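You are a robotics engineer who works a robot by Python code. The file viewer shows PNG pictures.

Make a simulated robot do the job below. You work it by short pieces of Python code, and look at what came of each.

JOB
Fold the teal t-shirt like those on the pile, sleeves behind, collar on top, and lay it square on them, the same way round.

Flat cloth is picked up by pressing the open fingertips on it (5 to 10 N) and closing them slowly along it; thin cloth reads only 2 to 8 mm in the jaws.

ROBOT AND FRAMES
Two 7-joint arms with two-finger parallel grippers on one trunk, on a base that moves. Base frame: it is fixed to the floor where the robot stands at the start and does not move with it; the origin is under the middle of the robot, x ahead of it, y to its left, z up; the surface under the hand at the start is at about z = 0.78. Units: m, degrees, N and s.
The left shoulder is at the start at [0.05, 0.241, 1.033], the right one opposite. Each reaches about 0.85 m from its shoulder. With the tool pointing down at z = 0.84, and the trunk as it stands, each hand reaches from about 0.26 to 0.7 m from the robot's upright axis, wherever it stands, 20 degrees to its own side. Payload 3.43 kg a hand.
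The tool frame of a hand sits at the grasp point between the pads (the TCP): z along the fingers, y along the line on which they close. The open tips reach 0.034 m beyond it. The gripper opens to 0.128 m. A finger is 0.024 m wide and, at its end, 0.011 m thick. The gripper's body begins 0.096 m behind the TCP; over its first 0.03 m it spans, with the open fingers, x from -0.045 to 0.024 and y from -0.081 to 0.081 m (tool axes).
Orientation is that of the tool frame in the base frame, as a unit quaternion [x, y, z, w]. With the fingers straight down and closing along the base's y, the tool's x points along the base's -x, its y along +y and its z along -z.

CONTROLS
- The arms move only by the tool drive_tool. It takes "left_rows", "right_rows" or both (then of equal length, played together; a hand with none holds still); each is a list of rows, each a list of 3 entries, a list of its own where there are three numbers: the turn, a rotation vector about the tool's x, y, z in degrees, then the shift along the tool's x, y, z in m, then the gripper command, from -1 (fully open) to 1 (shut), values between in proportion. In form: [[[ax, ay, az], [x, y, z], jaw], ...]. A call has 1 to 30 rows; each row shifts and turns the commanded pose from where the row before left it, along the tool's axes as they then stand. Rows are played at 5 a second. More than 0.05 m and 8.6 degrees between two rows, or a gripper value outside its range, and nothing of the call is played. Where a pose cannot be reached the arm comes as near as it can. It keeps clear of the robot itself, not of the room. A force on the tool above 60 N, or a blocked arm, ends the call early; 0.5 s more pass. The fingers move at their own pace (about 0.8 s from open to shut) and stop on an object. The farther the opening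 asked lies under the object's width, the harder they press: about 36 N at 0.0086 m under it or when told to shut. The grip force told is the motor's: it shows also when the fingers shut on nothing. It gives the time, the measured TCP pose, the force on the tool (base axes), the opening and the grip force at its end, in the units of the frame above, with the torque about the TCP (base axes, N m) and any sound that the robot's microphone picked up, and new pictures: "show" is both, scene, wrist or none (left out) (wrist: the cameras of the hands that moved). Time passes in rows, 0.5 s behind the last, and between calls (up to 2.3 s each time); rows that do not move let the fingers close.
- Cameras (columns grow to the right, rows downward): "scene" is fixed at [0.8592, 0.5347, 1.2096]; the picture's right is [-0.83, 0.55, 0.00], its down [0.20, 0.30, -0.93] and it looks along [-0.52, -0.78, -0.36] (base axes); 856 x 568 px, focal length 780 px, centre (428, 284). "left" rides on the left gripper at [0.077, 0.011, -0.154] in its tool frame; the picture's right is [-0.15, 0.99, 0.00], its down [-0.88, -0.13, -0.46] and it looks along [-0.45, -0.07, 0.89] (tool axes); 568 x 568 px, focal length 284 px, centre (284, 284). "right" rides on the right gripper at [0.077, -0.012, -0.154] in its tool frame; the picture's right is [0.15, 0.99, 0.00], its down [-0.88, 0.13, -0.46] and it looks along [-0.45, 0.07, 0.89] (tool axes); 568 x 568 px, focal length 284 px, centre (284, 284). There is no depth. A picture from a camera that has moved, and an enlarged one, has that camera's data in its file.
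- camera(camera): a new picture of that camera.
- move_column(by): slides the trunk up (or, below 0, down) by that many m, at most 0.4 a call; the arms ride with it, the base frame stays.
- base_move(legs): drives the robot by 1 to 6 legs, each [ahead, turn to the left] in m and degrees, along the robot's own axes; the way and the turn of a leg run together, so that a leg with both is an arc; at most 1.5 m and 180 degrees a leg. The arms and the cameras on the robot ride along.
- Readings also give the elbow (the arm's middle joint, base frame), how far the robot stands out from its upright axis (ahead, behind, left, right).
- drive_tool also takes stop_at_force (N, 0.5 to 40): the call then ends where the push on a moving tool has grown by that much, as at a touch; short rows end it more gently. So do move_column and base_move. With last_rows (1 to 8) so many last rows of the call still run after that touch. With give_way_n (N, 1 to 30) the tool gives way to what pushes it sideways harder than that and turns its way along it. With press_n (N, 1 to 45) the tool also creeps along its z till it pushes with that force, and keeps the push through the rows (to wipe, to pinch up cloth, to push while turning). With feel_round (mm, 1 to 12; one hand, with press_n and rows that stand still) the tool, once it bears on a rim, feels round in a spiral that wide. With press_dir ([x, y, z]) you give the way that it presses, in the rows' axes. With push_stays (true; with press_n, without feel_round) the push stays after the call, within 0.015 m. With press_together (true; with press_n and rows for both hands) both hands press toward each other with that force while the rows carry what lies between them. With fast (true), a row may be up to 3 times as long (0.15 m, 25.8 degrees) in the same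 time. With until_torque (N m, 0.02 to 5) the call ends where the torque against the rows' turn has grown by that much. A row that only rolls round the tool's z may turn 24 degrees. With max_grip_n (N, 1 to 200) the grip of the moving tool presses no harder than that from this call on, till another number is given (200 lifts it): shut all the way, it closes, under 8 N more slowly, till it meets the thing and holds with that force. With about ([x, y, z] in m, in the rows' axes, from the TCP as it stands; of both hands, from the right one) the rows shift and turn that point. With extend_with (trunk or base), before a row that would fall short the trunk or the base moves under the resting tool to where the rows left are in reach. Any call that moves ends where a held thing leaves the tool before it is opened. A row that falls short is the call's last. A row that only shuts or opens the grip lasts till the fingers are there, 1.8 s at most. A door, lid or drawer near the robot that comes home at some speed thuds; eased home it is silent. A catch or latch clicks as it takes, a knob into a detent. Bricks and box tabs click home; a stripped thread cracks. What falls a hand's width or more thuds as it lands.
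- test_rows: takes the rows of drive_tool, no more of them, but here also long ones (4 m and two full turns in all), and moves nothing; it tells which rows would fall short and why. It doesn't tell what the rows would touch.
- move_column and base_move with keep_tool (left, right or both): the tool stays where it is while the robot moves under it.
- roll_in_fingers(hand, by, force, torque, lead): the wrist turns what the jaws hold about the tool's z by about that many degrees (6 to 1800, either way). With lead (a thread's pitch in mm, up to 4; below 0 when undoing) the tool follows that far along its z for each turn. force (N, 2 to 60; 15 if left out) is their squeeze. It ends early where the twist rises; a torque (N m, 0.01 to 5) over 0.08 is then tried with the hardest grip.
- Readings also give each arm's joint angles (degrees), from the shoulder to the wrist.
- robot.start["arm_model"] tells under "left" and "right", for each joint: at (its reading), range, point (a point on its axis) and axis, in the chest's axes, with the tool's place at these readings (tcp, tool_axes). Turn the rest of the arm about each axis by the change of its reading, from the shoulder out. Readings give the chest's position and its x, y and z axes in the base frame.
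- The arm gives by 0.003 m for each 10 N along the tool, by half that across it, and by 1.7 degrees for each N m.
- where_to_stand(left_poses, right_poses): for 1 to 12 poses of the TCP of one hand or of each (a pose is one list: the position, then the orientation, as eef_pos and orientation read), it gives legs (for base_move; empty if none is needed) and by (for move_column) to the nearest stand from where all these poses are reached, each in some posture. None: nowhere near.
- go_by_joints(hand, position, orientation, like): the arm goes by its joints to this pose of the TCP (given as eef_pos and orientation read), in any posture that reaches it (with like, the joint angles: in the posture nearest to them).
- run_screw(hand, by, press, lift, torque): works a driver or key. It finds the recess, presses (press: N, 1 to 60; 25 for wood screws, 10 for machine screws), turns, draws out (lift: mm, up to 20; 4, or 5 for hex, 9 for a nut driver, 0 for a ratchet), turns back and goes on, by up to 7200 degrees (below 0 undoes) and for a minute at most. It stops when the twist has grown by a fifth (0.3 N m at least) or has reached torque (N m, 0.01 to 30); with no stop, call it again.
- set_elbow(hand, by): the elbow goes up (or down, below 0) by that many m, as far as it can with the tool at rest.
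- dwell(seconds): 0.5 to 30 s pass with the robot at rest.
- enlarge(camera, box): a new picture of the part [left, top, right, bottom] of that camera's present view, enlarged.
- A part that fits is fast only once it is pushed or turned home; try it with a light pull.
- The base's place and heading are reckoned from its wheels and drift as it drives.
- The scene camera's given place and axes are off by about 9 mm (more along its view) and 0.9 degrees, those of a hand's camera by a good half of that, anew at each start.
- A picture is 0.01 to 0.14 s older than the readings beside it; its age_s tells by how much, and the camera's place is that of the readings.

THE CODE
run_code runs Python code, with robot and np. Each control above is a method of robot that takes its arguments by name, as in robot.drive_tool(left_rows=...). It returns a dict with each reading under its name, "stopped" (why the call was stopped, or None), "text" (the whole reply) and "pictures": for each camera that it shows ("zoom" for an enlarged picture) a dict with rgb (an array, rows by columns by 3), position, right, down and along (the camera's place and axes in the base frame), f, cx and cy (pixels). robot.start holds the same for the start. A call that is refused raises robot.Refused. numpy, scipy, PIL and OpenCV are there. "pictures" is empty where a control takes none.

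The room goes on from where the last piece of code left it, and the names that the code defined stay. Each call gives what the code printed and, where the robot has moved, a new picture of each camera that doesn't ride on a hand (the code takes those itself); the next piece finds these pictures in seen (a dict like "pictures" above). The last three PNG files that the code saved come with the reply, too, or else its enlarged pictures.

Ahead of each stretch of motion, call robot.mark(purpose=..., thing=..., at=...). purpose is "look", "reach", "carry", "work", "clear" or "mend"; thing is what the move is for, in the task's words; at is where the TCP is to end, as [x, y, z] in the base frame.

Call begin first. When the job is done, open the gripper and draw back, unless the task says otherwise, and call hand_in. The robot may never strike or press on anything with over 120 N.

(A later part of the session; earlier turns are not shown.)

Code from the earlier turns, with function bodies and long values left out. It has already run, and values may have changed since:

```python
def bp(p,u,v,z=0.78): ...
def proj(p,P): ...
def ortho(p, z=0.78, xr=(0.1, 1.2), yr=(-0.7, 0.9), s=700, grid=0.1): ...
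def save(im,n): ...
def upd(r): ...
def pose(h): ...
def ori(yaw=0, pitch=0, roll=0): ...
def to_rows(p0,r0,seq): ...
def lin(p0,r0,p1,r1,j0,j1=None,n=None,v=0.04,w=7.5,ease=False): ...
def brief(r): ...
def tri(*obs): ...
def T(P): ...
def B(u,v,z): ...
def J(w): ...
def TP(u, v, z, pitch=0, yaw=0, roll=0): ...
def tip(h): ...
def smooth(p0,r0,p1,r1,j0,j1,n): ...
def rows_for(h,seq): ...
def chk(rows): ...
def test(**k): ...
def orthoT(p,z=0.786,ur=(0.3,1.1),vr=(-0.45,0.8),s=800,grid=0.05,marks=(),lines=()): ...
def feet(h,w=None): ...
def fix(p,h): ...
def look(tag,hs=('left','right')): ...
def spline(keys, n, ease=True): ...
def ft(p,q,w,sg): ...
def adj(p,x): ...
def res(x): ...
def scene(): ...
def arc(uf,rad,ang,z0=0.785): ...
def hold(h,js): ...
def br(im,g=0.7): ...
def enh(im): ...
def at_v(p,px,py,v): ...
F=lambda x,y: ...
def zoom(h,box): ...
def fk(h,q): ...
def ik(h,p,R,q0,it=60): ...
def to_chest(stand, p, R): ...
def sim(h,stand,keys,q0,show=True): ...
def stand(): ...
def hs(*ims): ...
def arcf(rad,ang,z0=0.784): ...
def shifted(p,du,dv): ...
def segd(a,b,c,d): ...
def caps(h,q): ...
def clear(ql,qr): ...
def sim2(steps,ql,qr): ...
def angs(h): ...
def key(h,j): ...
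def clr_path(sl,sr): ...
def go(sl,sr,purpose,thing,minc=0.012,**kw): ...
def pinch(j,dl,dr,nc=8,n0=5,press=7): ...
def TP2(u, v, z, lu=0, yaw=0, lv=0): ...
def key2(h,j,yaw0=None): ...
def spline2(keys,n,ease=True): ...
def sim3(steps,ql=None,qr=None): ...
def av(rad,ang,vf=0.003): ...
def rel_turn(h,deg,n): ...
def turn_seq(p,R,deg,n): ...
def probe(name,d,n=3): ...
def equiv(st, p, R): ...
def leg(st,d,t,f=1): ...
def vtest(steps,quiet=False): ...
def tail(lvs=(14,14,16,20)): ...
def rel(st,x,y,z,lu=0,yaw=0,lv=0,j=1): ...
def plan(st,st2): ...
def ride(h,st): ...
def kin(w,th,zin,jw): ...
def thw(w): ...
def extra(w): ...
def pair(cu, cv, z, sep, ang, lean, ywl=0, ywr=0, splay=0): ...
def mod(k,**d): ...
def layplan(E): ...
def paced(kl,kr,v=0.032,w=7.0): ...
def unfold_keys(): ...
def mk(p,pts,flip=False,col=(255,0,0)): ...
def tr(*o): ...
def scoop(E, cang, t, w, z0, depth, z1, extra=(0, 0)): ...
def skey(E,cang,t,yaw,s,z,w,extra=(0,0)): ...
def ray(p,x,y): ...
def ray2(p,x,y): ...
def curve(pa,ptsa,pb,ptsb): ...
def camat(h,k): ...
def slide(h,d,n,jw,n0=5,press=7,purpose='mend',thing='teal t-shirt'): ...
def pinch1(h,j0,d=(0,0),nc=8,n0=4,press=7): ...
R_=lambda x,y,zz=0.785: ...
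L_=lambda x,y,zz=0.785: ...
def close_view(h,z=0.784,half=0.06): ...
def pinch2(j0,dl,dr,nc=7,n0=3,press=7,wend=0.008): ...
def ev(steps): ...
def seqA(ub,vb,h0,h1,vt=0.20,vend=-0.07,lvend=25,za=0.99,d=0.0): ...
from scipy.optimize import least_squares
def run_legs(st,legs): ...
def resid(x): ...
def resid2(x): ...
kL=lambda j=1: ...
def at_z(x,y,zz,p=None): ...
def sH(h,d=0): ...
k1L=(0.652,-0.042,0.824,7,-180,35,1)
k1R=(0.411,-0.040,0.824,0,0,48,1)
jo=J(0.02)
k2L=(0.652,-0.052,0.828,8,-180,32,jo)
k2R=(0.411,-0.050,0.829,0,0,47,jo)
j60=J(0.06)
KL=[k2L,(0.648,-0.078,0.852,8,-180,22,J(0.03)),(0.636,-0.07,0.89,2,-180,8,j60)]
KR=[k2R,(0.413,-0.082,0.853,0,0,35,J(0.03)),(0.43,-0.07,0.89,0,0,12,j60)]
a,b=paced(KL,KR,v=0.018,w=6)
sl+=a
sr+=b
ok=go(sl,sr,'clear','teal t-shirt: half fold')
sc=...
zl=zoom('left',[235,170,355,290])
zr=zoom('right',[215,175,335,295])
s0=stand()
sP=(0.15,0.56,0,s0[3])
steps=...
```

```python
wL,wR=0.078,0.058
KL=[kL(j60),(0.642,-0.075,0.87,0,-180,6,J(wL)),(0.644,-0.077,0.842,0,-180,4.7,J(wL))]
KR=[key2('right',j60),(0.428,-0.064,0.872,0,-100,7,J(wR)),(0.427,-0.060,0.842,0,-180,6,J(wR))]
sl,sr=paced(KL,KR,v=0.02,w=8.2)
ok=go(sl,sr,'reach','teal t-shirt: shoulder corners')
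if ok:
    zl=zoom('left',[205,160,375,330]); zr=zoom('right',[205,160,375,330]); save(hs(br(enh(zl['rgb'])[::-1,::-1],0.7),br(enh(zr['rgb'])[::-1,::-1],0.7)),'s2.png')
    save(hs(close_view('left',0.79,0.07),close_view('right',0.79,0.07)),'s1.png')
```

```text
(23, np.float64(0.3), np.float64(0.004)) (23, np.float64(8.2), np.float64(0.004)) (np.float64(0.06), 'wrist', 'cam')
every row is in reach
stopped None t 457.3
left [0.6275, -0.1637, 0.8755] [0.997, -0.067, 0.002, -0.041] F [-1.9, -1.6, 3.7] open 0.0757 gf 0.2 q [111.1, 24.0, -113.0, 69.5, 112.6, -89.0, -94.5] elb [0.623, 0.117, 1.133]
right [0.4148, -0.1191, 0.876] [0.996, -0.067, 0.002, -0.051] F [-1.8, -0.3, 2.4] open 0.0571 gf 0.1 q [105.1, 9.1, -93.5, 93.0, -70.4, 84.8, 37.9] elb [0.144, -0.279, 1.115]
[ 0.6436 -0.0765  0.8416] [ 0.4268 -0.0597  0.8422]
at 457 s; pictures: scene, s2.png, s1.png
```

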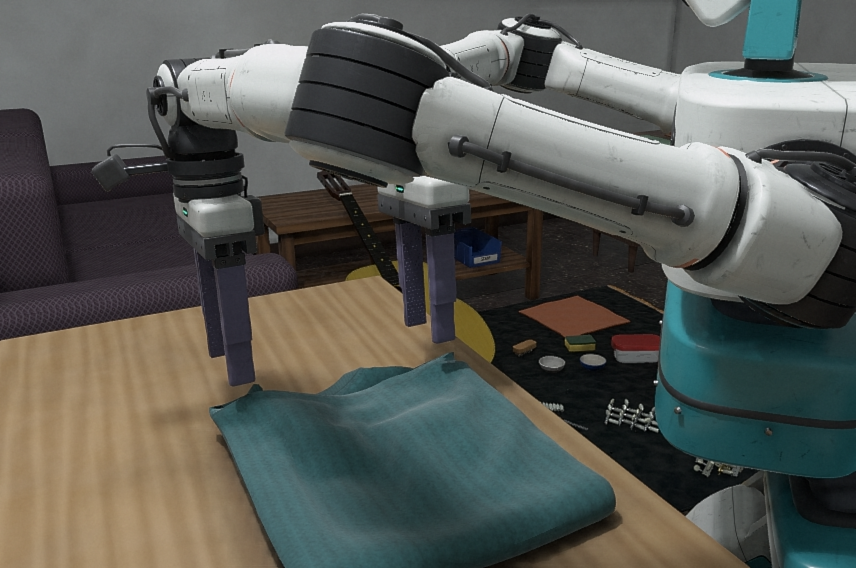

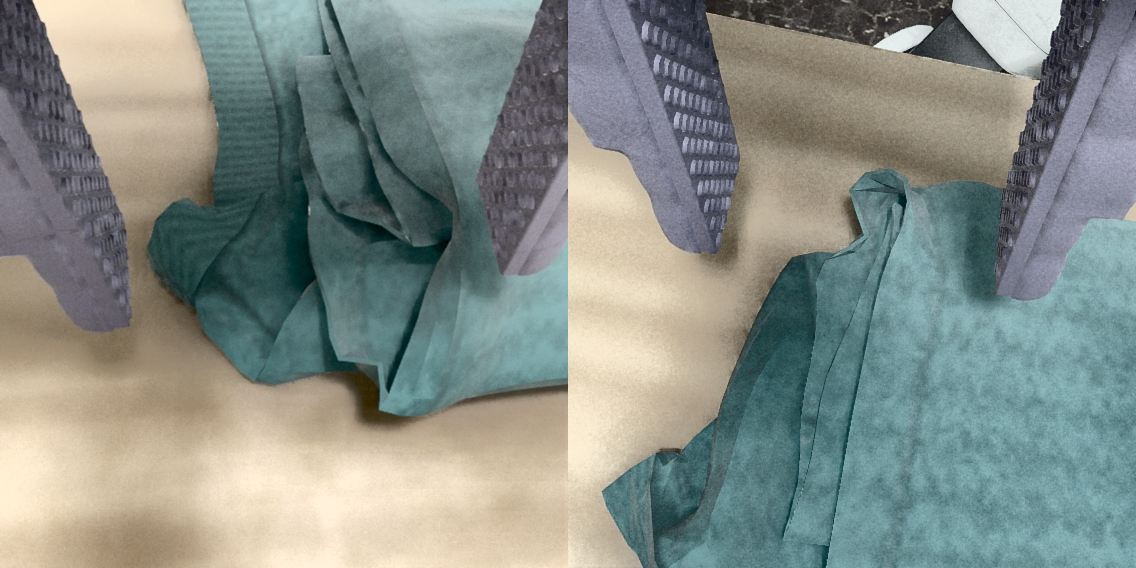

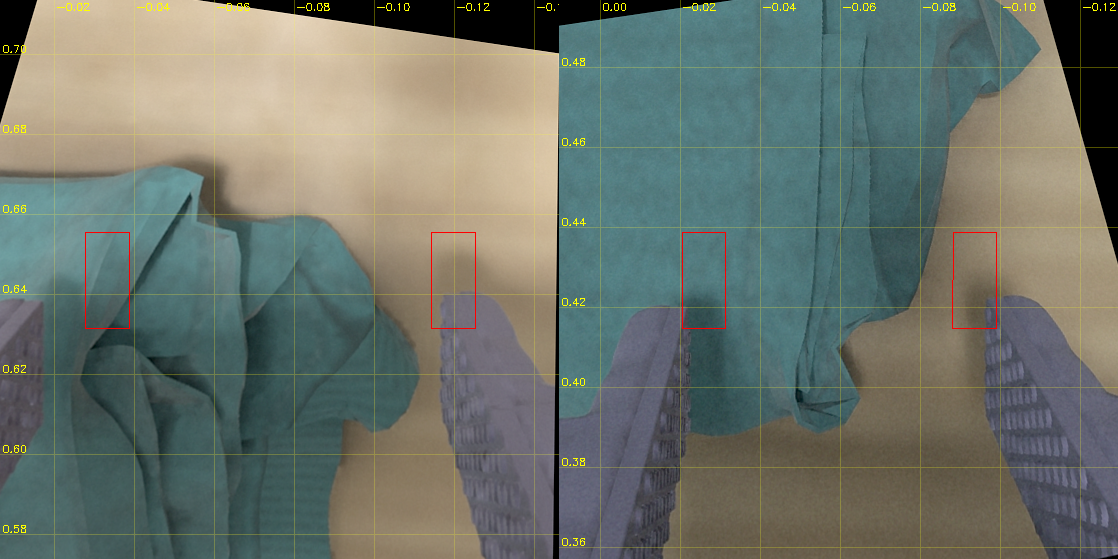

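```python
def ckey(u,vin,w,zin,yaw=-180):
    t=min(16.0,np.degrees(np.arcsin(0.0072/(w+0.011))))
    return (u,vin-w/2*np.cos(np.radians(t)),zin-w/2*np.sin(np.radians(t)),0,yaw,t,J(w))
wL,wR=0.079,0.063; uL,uR,vL,vR=0.644,0.430,-0.034,-0.026
sl=spline2([kL(J(wL)),ckey(uL,vL,wL,0.793)],5); sr=spline2([key2('right',J(wR),-180),ckey(uR,vR,wR,0.793)],5)
ok=go(sl,sr,'reach','teal t-shirt: shoulder corners')
zl=zoom('left',[185,150,395,360]); zr=zoom('right',[185,150,395,360]); a0=hs(br(enh(zl['rgb'])[::-1,::-1],0.7),br(enh(zr['rgb'])[::-1,::-1],0.7)); save(a0,'s2.png')
```

```text
(5, np.float64(0.0), np.float64(0.013)) (5, np.float64(0.1), np.float64(0.013)) (np.float64(0.057), 'wrist', 'cam')
every row is in reach
stopped None t 458.8
left [0.6284, -0.1608, 0.8245] [0.997, -0.067, 0.003, -0.042] F [-0.8, -0.7, 5.0] open 0.0787 gf 0.2 q [107.0, 24.8, -115.2, 71.8, 110.4, -83.3, -93.4] elb [0.63, 0.115, 1.112]
right [0.4183, -0.1172, 0.8239] [0.996, -0.067, 0.002, -0.051] F [-3.4, -1.3, 2.5] open 0.0631 gf 0.2 q [100.4, 8.2, -97.5, 93.7, -75.3, 80.0, 38.6] elb [0.152, -0.281, 1.089]
[ 0.6442 -0.0734  0.7906] [ 0.43   -0.0574  0.7901]
at 459 s; pictures: scene, s2.png
```

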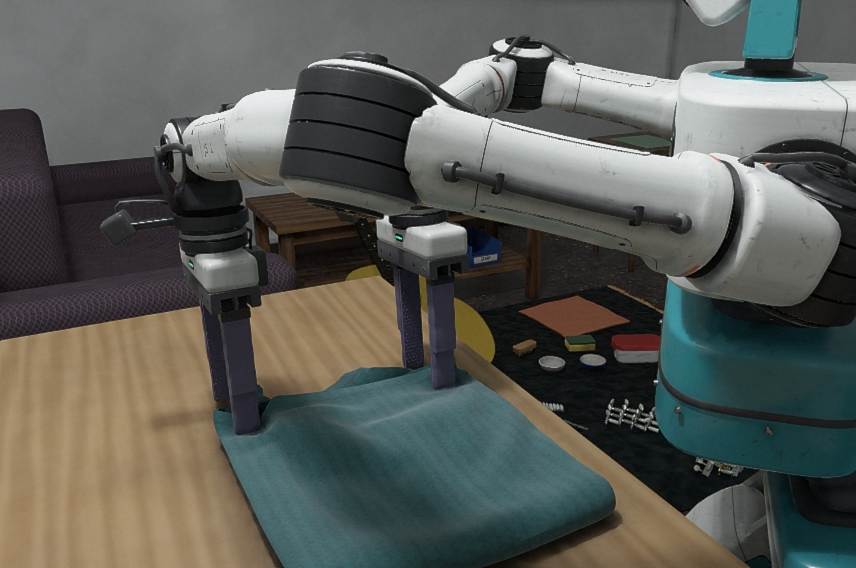

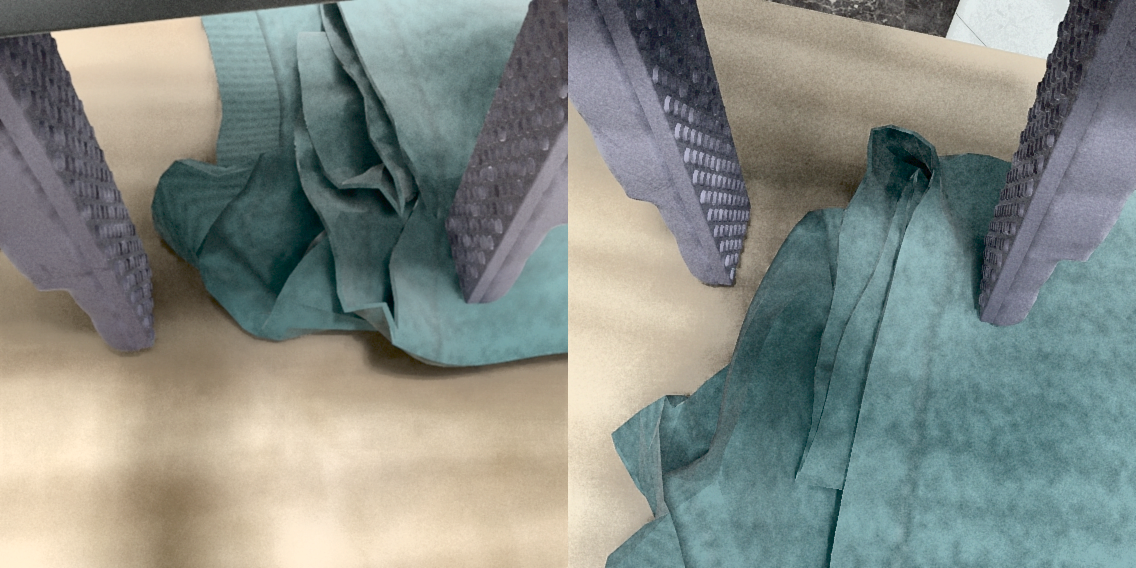

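```python
def closing(w0L,w1L,w0R,w1R,n,n0,press,zin=0.793,tail=0):
    sl=[];sr=[]
    for f_ in [0]*n0+list(np.linspace(0,1,n+1))[1:]:
        for s_,(u_,v_,a_,b_) in ((sl,(uL,vL,w0L,w1L)),(sr,(uR,vR,w0R,w1R))):
            k=ckey(u_,v_,a_+(b_-a_)*f_,zin); s_.append(k)
    o={}
    for h,ks,k0_ in (('left',sl,ckey(uL,vL,w0L,zin)),('right',sr,ckey(uR,vR,w0R,zin))):
        p0,R0_=TP2(*k0_[:6]); rows=[]
        for k in ks:
            p,R=TP2(*k[:6]); rows.append([[float(x) for x in (R0_.inv()*R).as_rotvec(degrees=True)],[float(x) for x in R0_.inv().apply(p-p0)],float(k[6])]); p0,R0_=p,R
        rows+=[[[0,0,0],[0,0,0],1.0]]*tail
        o[h+'_rows']=rows
    r=upd(robot.drive_tool(**o,press_n=press)); brief(r); print(tip('left'),tip('right'))
closing(wL,0.034,wR,0.03,8,4,9)
zl=zoom('left',[205,160,375,330]); zr=zoom('right',[205,160,375,330]); save(hs(br(enh(zl['rgb'])[::-1,::-1],0.7),br(enh(zr['rgb'])[::-1,::-1],0.7)),'s2.png')
```

```text
stopped stopped in row 12 (right hand): the held thing left the tool; the commanded pose is now the measured one t 462.0
left [0.6305, -0.1416, 0.8176] [0.995, -0.065, 0.006, -0.077] F [-0.7, -0.9, 4.0] open 0.0338 gf 0.9 q [106.6, 25.2, -116.0, 72.9, 109.8, -86.1, -92.7] elb [0.631, 0.117, 1.11]
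right [0.4202, -0.1045, 0.8205] [0.994, -0.067, 0.006, -0.089] F [-4.8, -1.6, 3.8] open 0.0299 gf 2.0 q [98.3, 9.0, -96.3, 93.8, -74.0, 78.2, 37.7] elb [0.149, -0.284, 1.078]
[ 0.64374311 -0.05173312  0.78400553] [ 0.43034147 -0.04196779  0.78704082]
at 462 s; pictures: scene, s2.png
```

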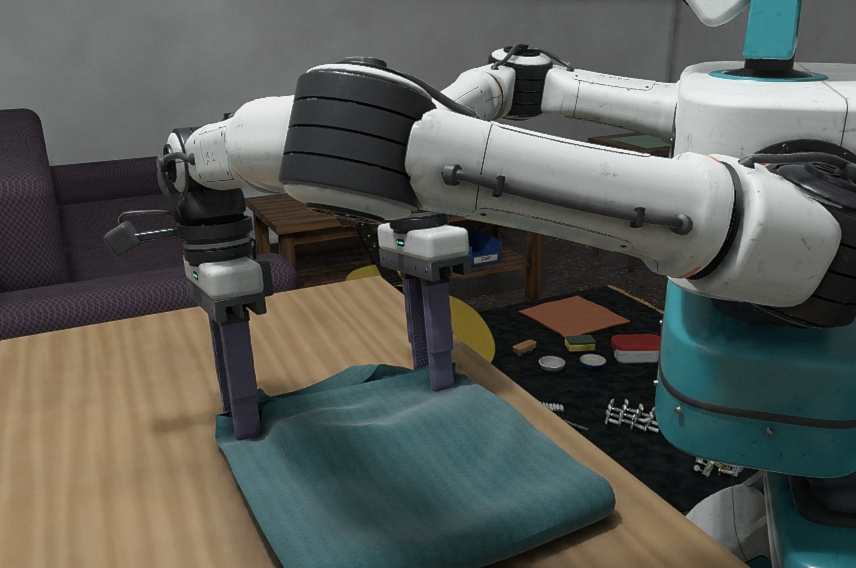

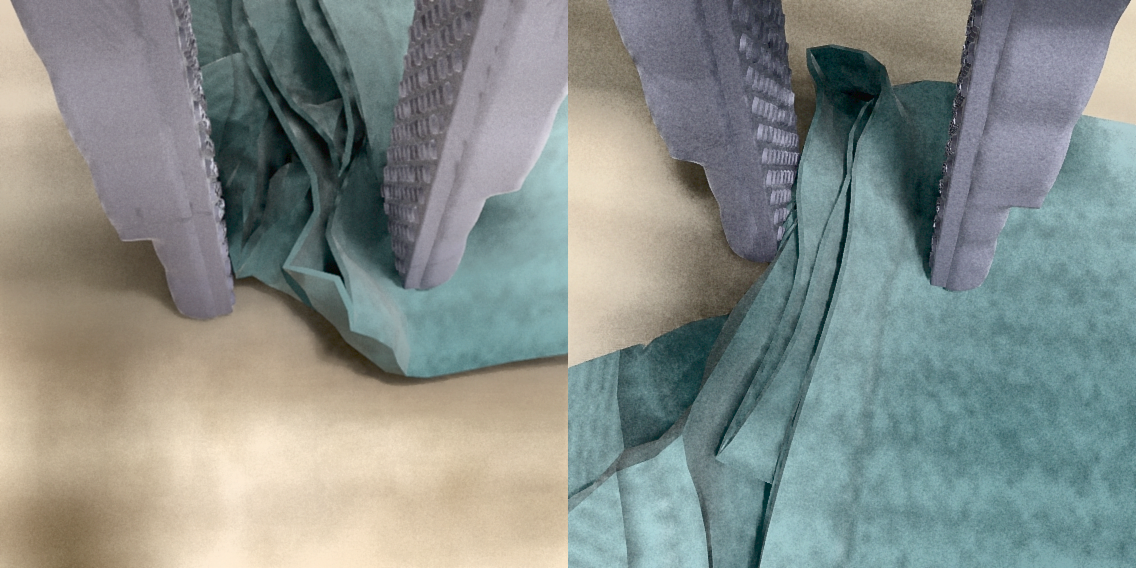

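```python
closing(0.034,0.014,0.03,0.014,6,2,9,tail=4)
zl=zoom('left',[205,160,375,330]); zr=zoom('right',[205,160,375,330]); save(hs(br(enh(zl['rgb'])[::-1,::-1],0.7),br(enh(zr['rgb'])[::-1,::-1],0.7)),'s2.png')
```

```text
stopped None t 464.7
left [0.6312, -0.1356, 0.8187] [0.989, -0.064, 0.009, -0.136] F [-0.4, 0.7, 9.5] open 0.0073 gf 31.7 q [105.2, 20.6, -116.7, 66.4, 110.8, -92.7, -94.7] elb [0.619, 0.095, 1.105]
right [0.4217, -0.0994, 0.8213] [0.988, -0.066, 0.014, -0.14] F [-3.6, -0.7, 9.0] open 0.0089 gf 30.7 q [95.6, 11.3, -94.4, 93.3, -71.7, 76.5, 34.5] elb [0.139, -0.292, 1.064]
[ 0.64357138 -0.04175045  0.78596223] [ 0.43146124 -0.03328875  0.78864573]
at 465 s; pictures: scene, s2.png
```

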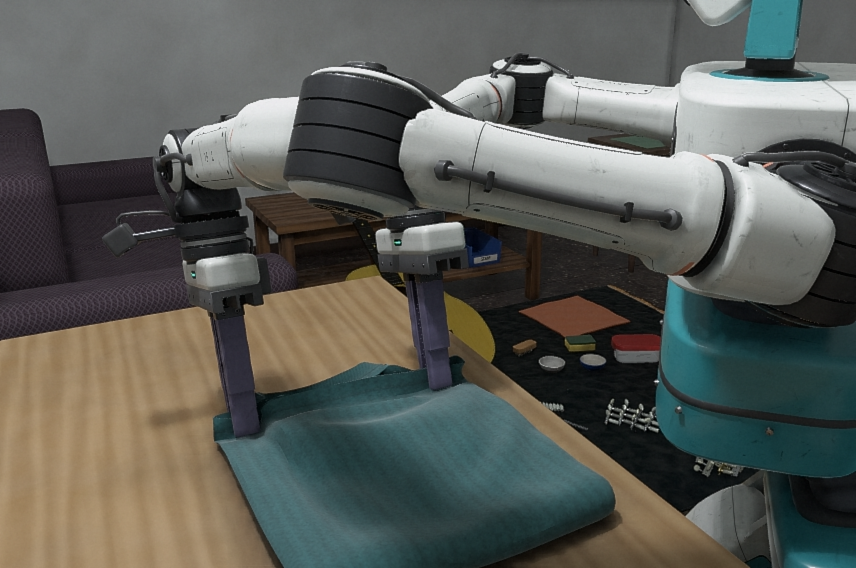

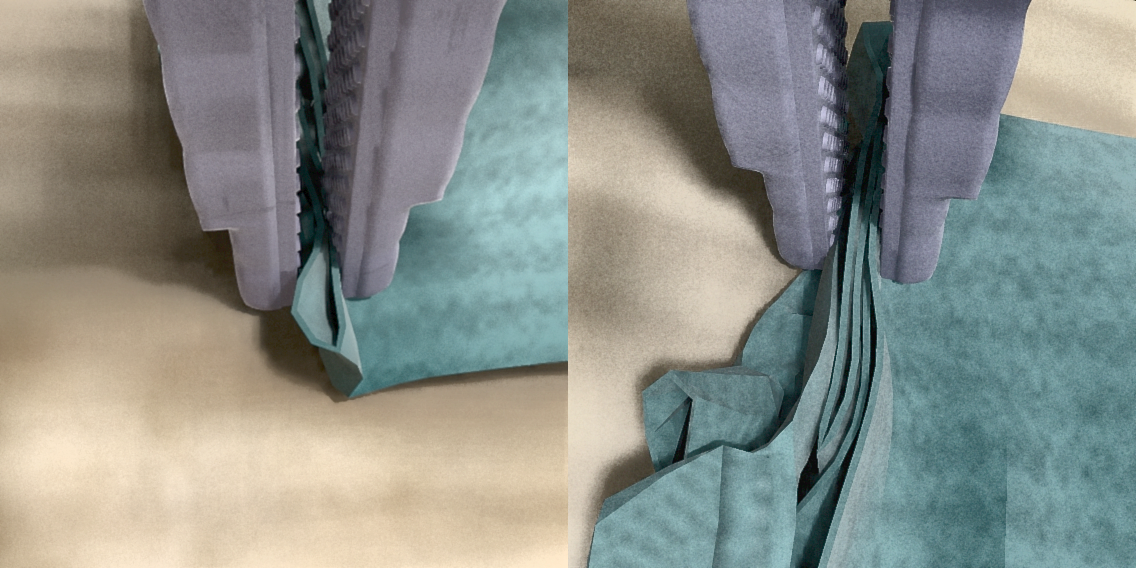

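```python
kR=lambda j=1: key2('right',j,-180)
KL=[kL(),(0.6425,-0.036,0.82,0,-180,13,1),(0.642,-0.028,0.856,0,-180,10,1)]
KR=[kR(),(0.4325,-0.028,0.82,0,-180,13,1),(0.433,-0.02,0.853,0,-180,10,1)]
sl,sr=paced(KL,KR,v=0.012)
ok=go(sl,sr,'carry','teal t-shirt')
r=look('f1')
zl=zoom('left',[185,130,405,350]); zr=zoom('right',[185,130,405,350]); save(hs(br(enh(zl['rgb'])[::-1,::-1],0.7),br(enh(zr['rgb'])[::-1,::-1],0.7)),'s2.png')
z1=zoom('scene',[190,280,500,490]); save(br(enh(z1['rgb']),0.7),'s1.png')
```

```text
(8, np.float64(0.8), np.float64(0.01)) (8, np.float64(1.0), np.float64(0.01)) (np.float64(0.051), 'wrist', 'cam')
every row is in reach
stopped None t 466.7
left [0.6326, -0.1187, 0.887] [0.994, -0.066, 0.005, -0.088] F [-0.9, -0.4, 1.2] open 0.007 gf 30.1 q [113.5, 28.3, -113.5, 75.6, 112.5, -94.5, -93.0] elb [0.633, 0.14, 1.141]
right [0.4264, -0.0821, 0.8827] [0.994, -0.065, 0.0, -0.087] F [-3.3, -2.0, -1.7] open 0.008 gf 28.1 q [103.9, 5.5, -91.0, 91.2, -68.1, 84.2, 39.9] elb [0.161, -0.269, 1.11]
[ 0.6427 -0.028   0.8535] [ 0.4331 -0.0191  0.8492]
at 468 s; pictures: scene, f1.png, s2.png, s1.png
```

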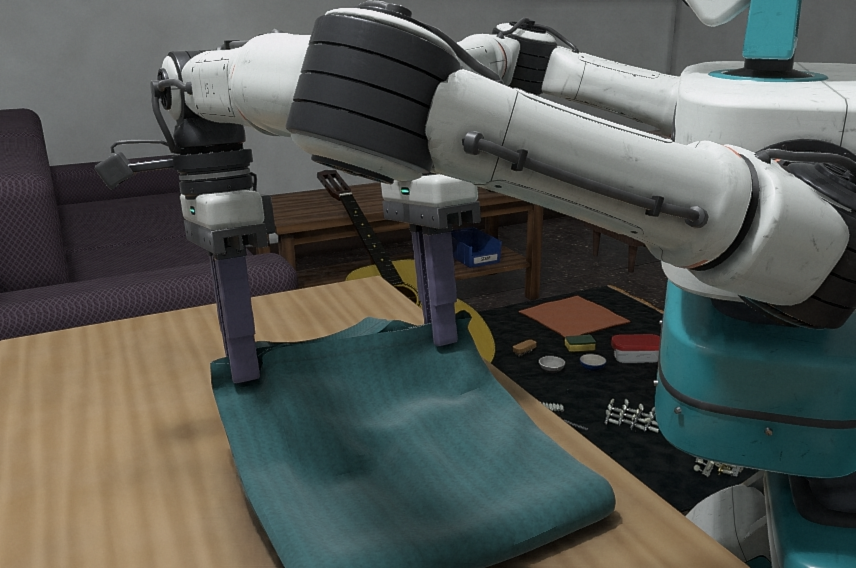

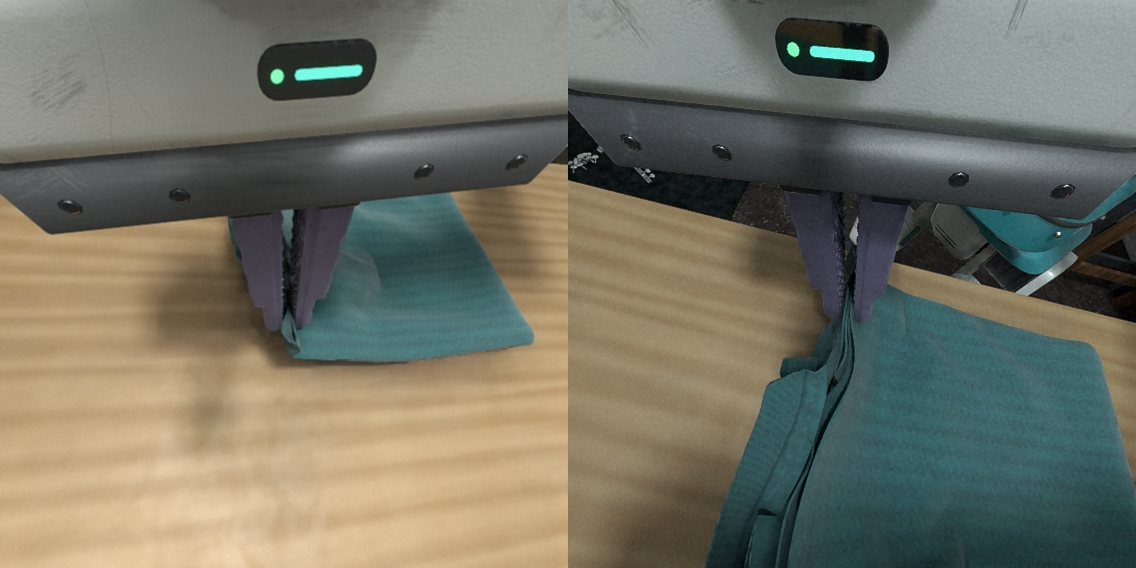

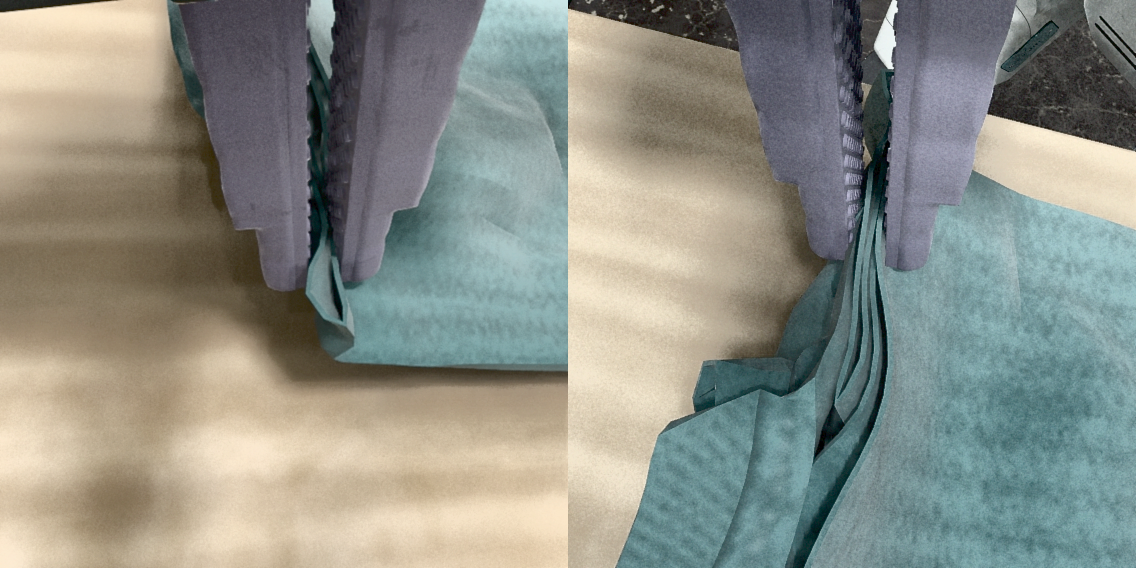

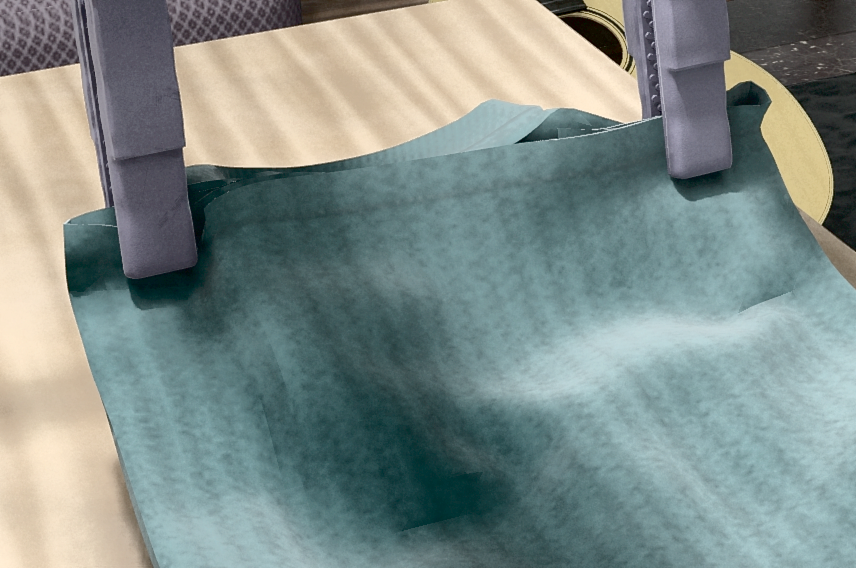

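```python
KL=[kL(),(0.642,-0.01,0.92,0,-180,5,1),(0.642,0.005,0.99,3,-180,-2,1)]
KR=[kR(),(0.4335,-0.008,0.915,0,-180,5,1),(0.434,0.005,0.983,2,-180,-2,1)]
sl,sr=paced(KL,KR,v=0.014)
ok=go(sl,sr,'carry','teal t-shirt')
r=look('f2')
```

```text
(12, np.float64(1.5), np.float64(0.013)) (12, np.float64(1.4), np.float64(0.013)) (np.float64(0.047), 'wrist', 'cam')
every row is in reach
stopped None t 471.2
left [0.6351, -0.0789, 1.0238] [0.997, -0.067, 0.024, 0.017] F [-0.8, -0.7, 2.2] open 0.0068 gf 30.4 q [128.7, 39.9, -106.5, 84.5, 115.3, -100.1, -92.1] elb [0.637, 0.222, 1.188]
right [0.4285, -0.0513, 1.0162] [0.998, -0.064, 0.018, 0.02] F [-3.6, -1.2, 0.4] open 0.008 gf 27.7 q [121.5, -3.6, -82.8, 82.4, -62.3, 98.2, 44.5] elb [0.176, -0.208, 1.199]
[0.6417 0.0047 0.9899] [0.4328 0.0046 0.9822]
at 471 s; pictures: scene, f2.png
```

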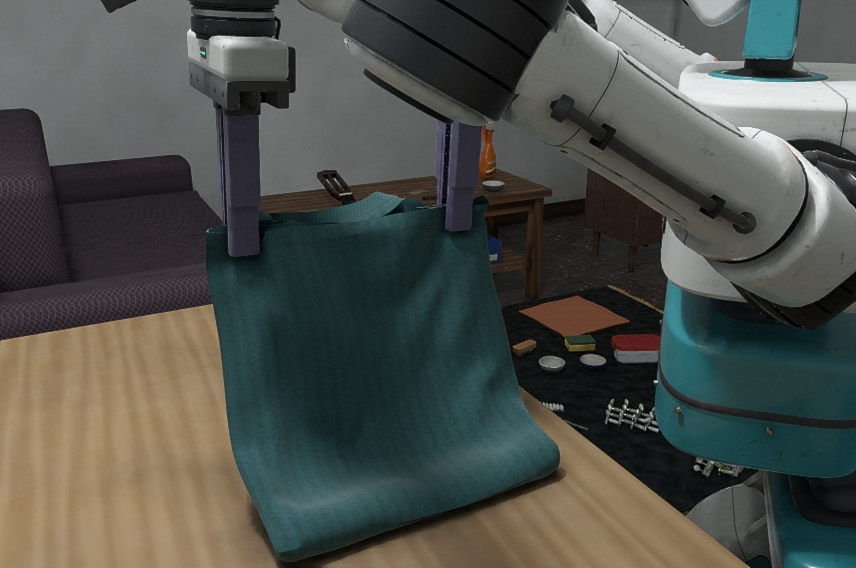

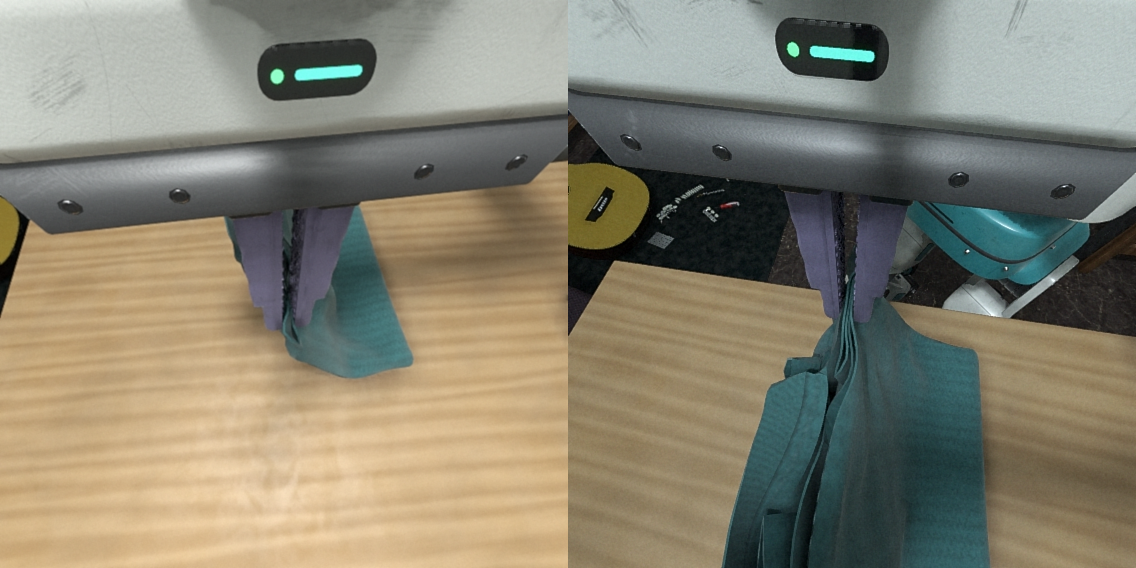

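```python
s0=stand(); sep=0.2085
def pk(cu,cv,z,ang,lean,dz=0.0):
    # pair facing direction ang (deg from +u); left hand on its left
    f_=np.array([np.cos(np.radians(ang)),np.sin(np.radians(ang))]); l_=np.array([-f_[1],f_[0]]); c=np.array([cu,cv])
    a=c+l_*sep/2; b=c-l_*sep/2
    return (a[0],a[1],z+dz/2,lean*f_[0],ang-90,lean*f_[1],1),(b[0],b[1],z-dz/2,lean*f_[0],ang-90,lean*f_[1],1)
cend=rel(s0,0.48,0,1.15)
ks=[(kL(),kR()),pk(0.537,-0.005,1.07,-90,12,0.008),pk(0.525,-0.05,1.125,-78,22,0.008),pk(0.495,-0.11,1.145,-62,28,0.008),pk(cend[0],cend[1],1.15,s0[2],31,0.008)]
KL=[k[0] for k in ks]; KR=[k[1] for k in ks]
sl,sr=paced(KL,KR,v=0.016,w=4)
print(len(sl),[round(float(np.linalg.norm((a[0]+a[1].apply([0,0,0.034]))-(b[0]+b[1].apply([0,0,0.034])))),3) for a,b in zip(sl,sr)])
ok=go(sl,sr,'carry','teal t-shirt')
r=look('f3')
```

```text
23 [0.209, 0.209, 0.209, 0.209, 0.209, 0.209, 0.208, 0.208, 0.208, 0.208, 0.208, 0.209, 0.209, 0.209, 0.209, 0.209, 0.209, 0.209, 0.209, 0.209, 0.209, 0.209, 0.209]
(23, np.float64(3.4), np.float64(0.015)) (23, np.float64(3.4), np.float64(0.015)) (np.float64(0.049), 'wrist', 'cam')
every row is in reach
stopped None t 476.6
left [0.5088, -0.1418, 1.1824] [0.913, 0.304, 0.085, 0.26] F [0.6, 0.7, 2.0] open 0.0066 gf 29.3 q [149.6, 24.8, -102.9, 86.9, 115.3, -90.6, -30.9] elb [0.551, 0.217, 1.283]
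right [0.3432, -0.2695, 1.1747] [0.914, 0.304, 0.085, 0.254] F [-3.2, 1.1, 0.6] open 0.0079 gf 27.5 q [143.3, 26.0, -95.1, 87.7, -70.4, 95.6, -27.8] elb [-0.003, -0.232, 1.265]
[ 0.5355 -0.0861  1.1535] [ 0.3881 -0.2343  1.1456]
at 477 s; pictures: scene, f3.png
```

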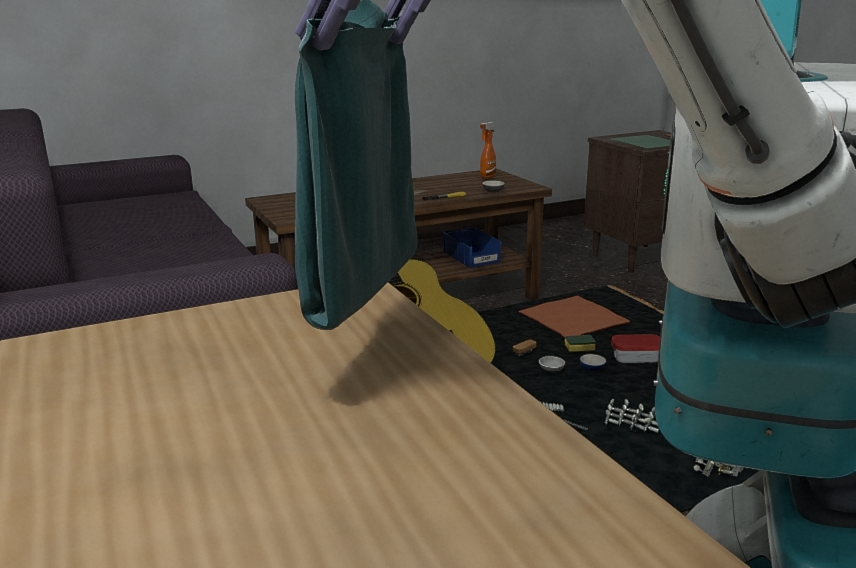

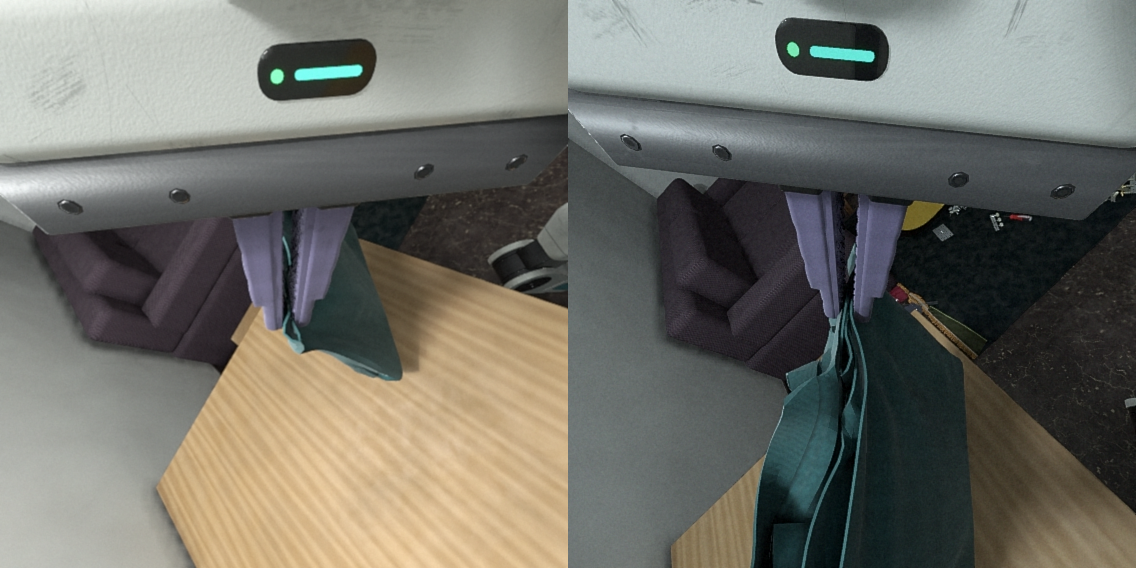

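```python
st=stand(); goal=(0.14,0.558,0)
def resid3(x):
    e=run_legs(st,[(x[0],0),(0,52-st[2]),(x[1],-52)]); return [e[0]-goal[0],e[1]-goal[1]]
x=least_squares(resid3,[-0.3,0.3]).x; print(x)
legs=[[float(x[0]),0],[0,float(52-st[2]-1.5)],[float(x[1]),-51.3]]
k=ride('right',goal+(st[3],))
robot.mark(purpose='carry',thing='teal t-shirt',at=[float(v_) for v_ in B(*k[:3])])
r=upd(robot.base_move(legs=legs)); brief(r); print(stand(),tip('left'),tip('right'))
r=look('f4')
o2=orthoT(r['right'],z=0.812,ur=(0.45,1.0),vr=(0.33,0.8),s=1200); o1=orthoT(r['left'],z=0.812,ur=(0.45,1.0),vr=(0.33,0.8),s=1200)
save(br(hs(np.array(o1),np.array(o2)),0.7),'s3.png')
```

```text
[-0.35100213  0.3005508 ]
stopped None t 485.7
left [0.6865, 0.5561, 1.1826] [0.737, 0.619, 0.175, 0.208] F [0.7, -0.7, 2.5] open 0.0062 gf 28.5 q [150.1, 24.5, -103.8, 86.7, 115.9, -90.3, -31.3] elb [0.469, 0.844, 1.285]
right [0.6521, 0.35, 1.1747] [0.739, 0.619, 0.172, 0.206] F [0.2, -2.5, 0.8] open 0.0077 gf 27.2 q [143.3, 25.9, -95.0, 87.9, -70.4, 95.7, -27.4] elb [0.376, 0.139, 1.266]
(np.float64(0.143), np.float64(0.5539), -1.9, np.float64(1.0363)) [0.62469373 0.64129582 1.15362335] [0.61763286 0.43237604 1.14559099]
at 487 s; pictures: scene, f4.png, s3.png
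```

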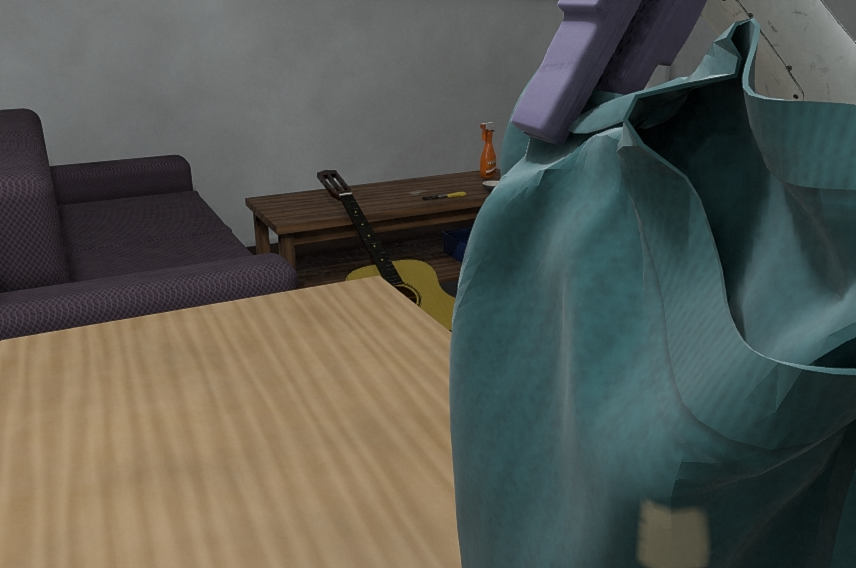

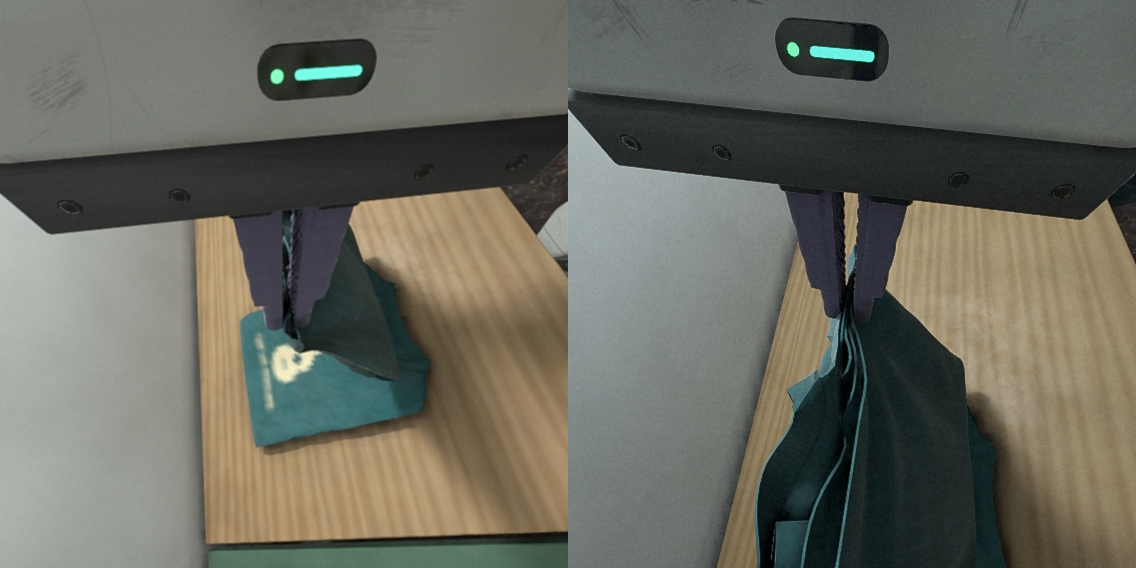

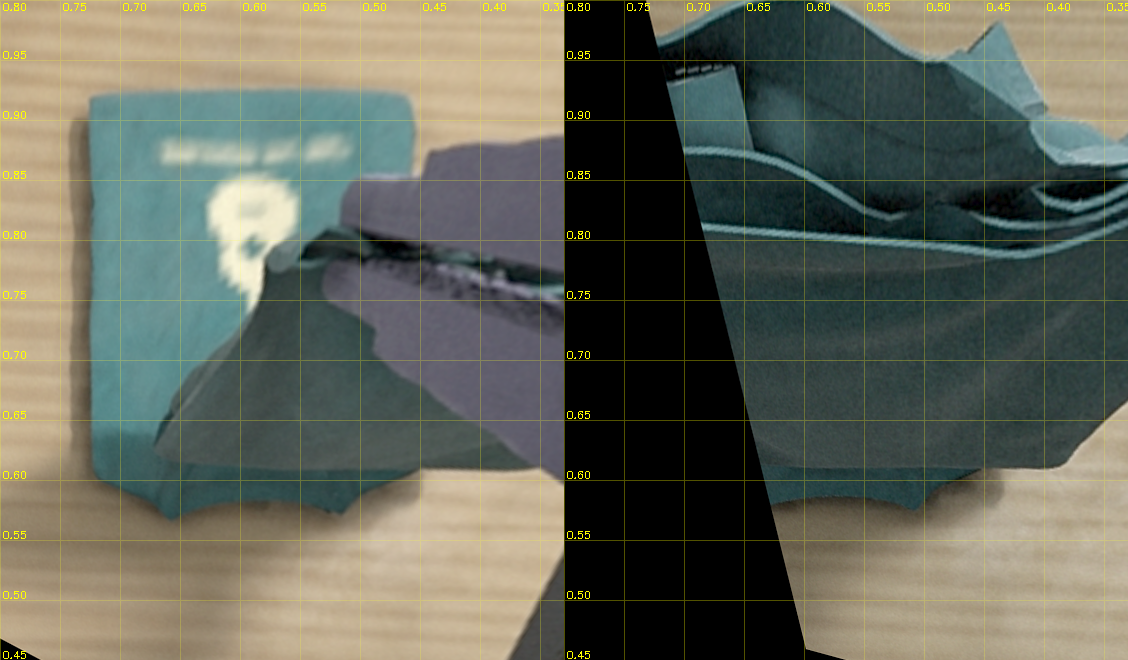

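```python
print(stand(),tip('left'),tip('right'))
zl=zoom('left',[125,105,345,325]); zr=zoom('right',[110,0,310,200])
save(hs(br(enh(zl['rgb'])[::-1,::-1],0.7),br(enh(zr['rgb'])[::-1,::-1],0.7)),'s1.png')
o1=orthoT(zl,z=0.812,ur=(0.52,0.97),vr=(0.40,0.78),s=2000,grid=0.02); save(br(np.array(o1),0.7),'s3.png')
print(np.round(T(zl['position']),3),np.round(T(zr['position']),3))
print('scene camera place in left view',567-proj(r['left'],np.array(sc['position']))[0], 'in right view',567-proj(r['right'],np.array(sc['position']))[0])
```

```text
(np.float64(0.143), np.float64(0.5539), -1.9, np.float64(1.0363)) [0.62469373 0.64129582 1.15362335] [0.61763286 0.43237604 1.14559099]
[0.539 0.718 1.321] [0.515 0.515 1.3  ]
scene camera place in left view [ 98.29677634 370.35023259] in right view [-81.55067944 690.68393357]
at 487 s; pictures: s1.png, s3.png
```

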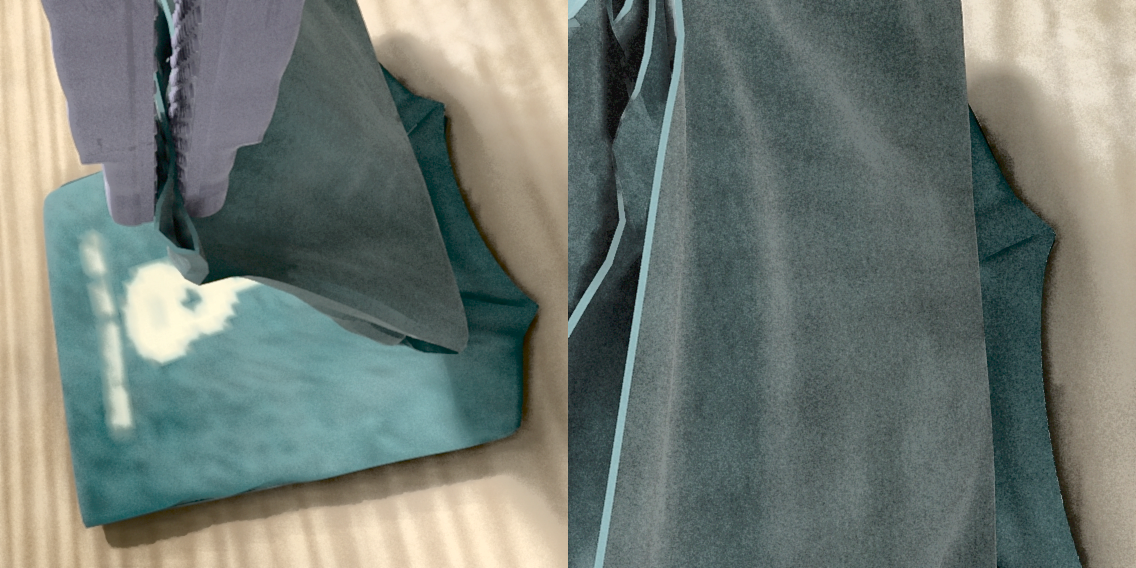

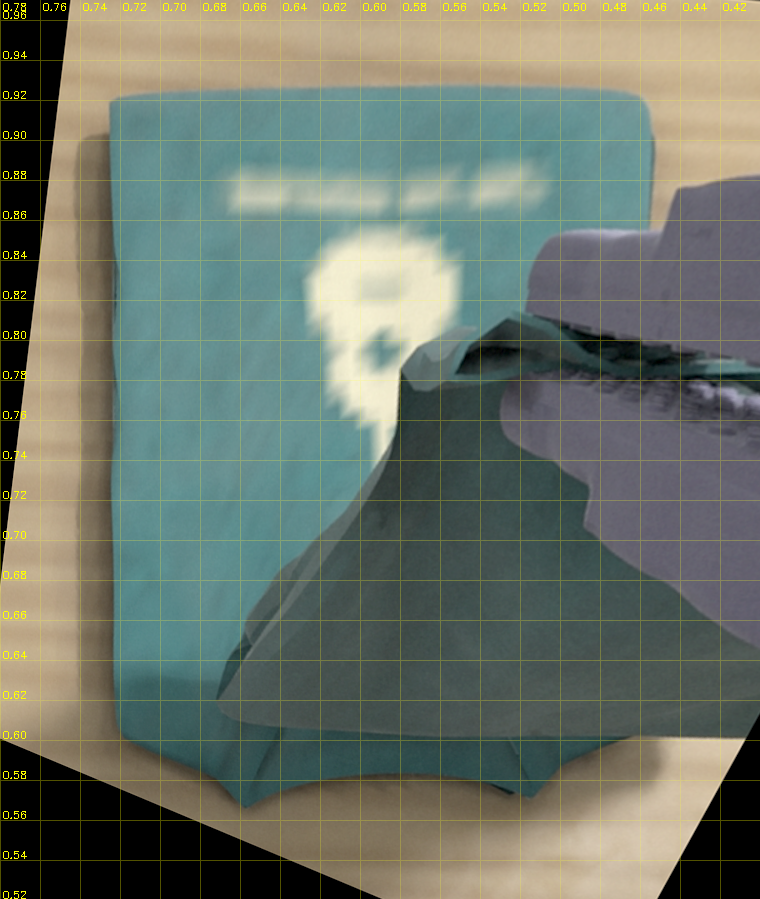

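```python
VC=0.587
def lk(u,z,lean,off=0.008,vc=None,ang=0.8):
    # off: extra length on the left, laid along the hanging direction
    a,b=pk(u,VC if vc is None else vc,z,ang,lean,0)
    return a,b
def with_off(ab,du,dz):
    a,b=ab
    return (a[0]+du/2,a[1],a[2]+dz/2)+a[3:],(b[0]-du/2,b[1],b[2]-dz/2)+b[3:]
ks=[(key2('left',1),key2('right',1)),with_off(lk(0.76,1.148,42),0,0.008),with_off(lk(0.88,1.135,54),0,0.008),with_off(lk(0.915,1.118,57),0,0.008)]
sl,sr=paced([k[0] for k in ks],[k[1] for k in ks],v=0.018,w=4)
sl+=[sl[-1]]*2; sr+=[sr[-1]]*2
ok=go(sl,sr,'carry','teal t-shirt: onto the pile')
if ok:
    r=look('g1')
    o2=orthoT(r['right'],z=0.812,ur=(0.55,1.05),vr=(0.35,0.8),s=1250); o1=orthoT(r['left'],z=0.812,ur=(0.55,1.05),vr=(0.35,0.8),s=1250)
    save(br(hs(np.array(o1),np.array(o2)),0.7),'s3.png')
    print(np.round(T(r['left']['position']),3),np.round(T(r['right']['position']),3))
```

```text
(20, np.float64(1.9), np.float64(0.018)) (20, np.float64(1.9), np.float64(0.018)) (np.float64(0.051), 'wrist', 'cam')
every row is in reach
stopped None t 491.7
left [0.9691, 0.5675, 1.1405] [0.657, 0.585, 0.316, 0.356] F [-0.2, 0.7, 3.8] open 0.0062 gf 28.5 q [127.7, 17.2, -115.4, 59.4, 86.8, -56.0, -40.5] elb [0.557, 0.793, 1.214]
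right [0.9443, 0.3604, 1.1317] [0.658, 0.583, 0.316, 0.356] F [-0.7, -0.7, 0.8] open 0.0076 gf 26.1 q [119.9, 3.1, -104.4, 45.8, -98.5, 59.0, -43.4] elb [0.493, 0.242, 1.187]
[0.914  0.6911 1.1219] [0.9168 0.4825 1.1131]
[0.761 0.763 1.235] [0.753 0.559 1.205]
at 493 s; pictures: scene, g1.png, s3.png
```

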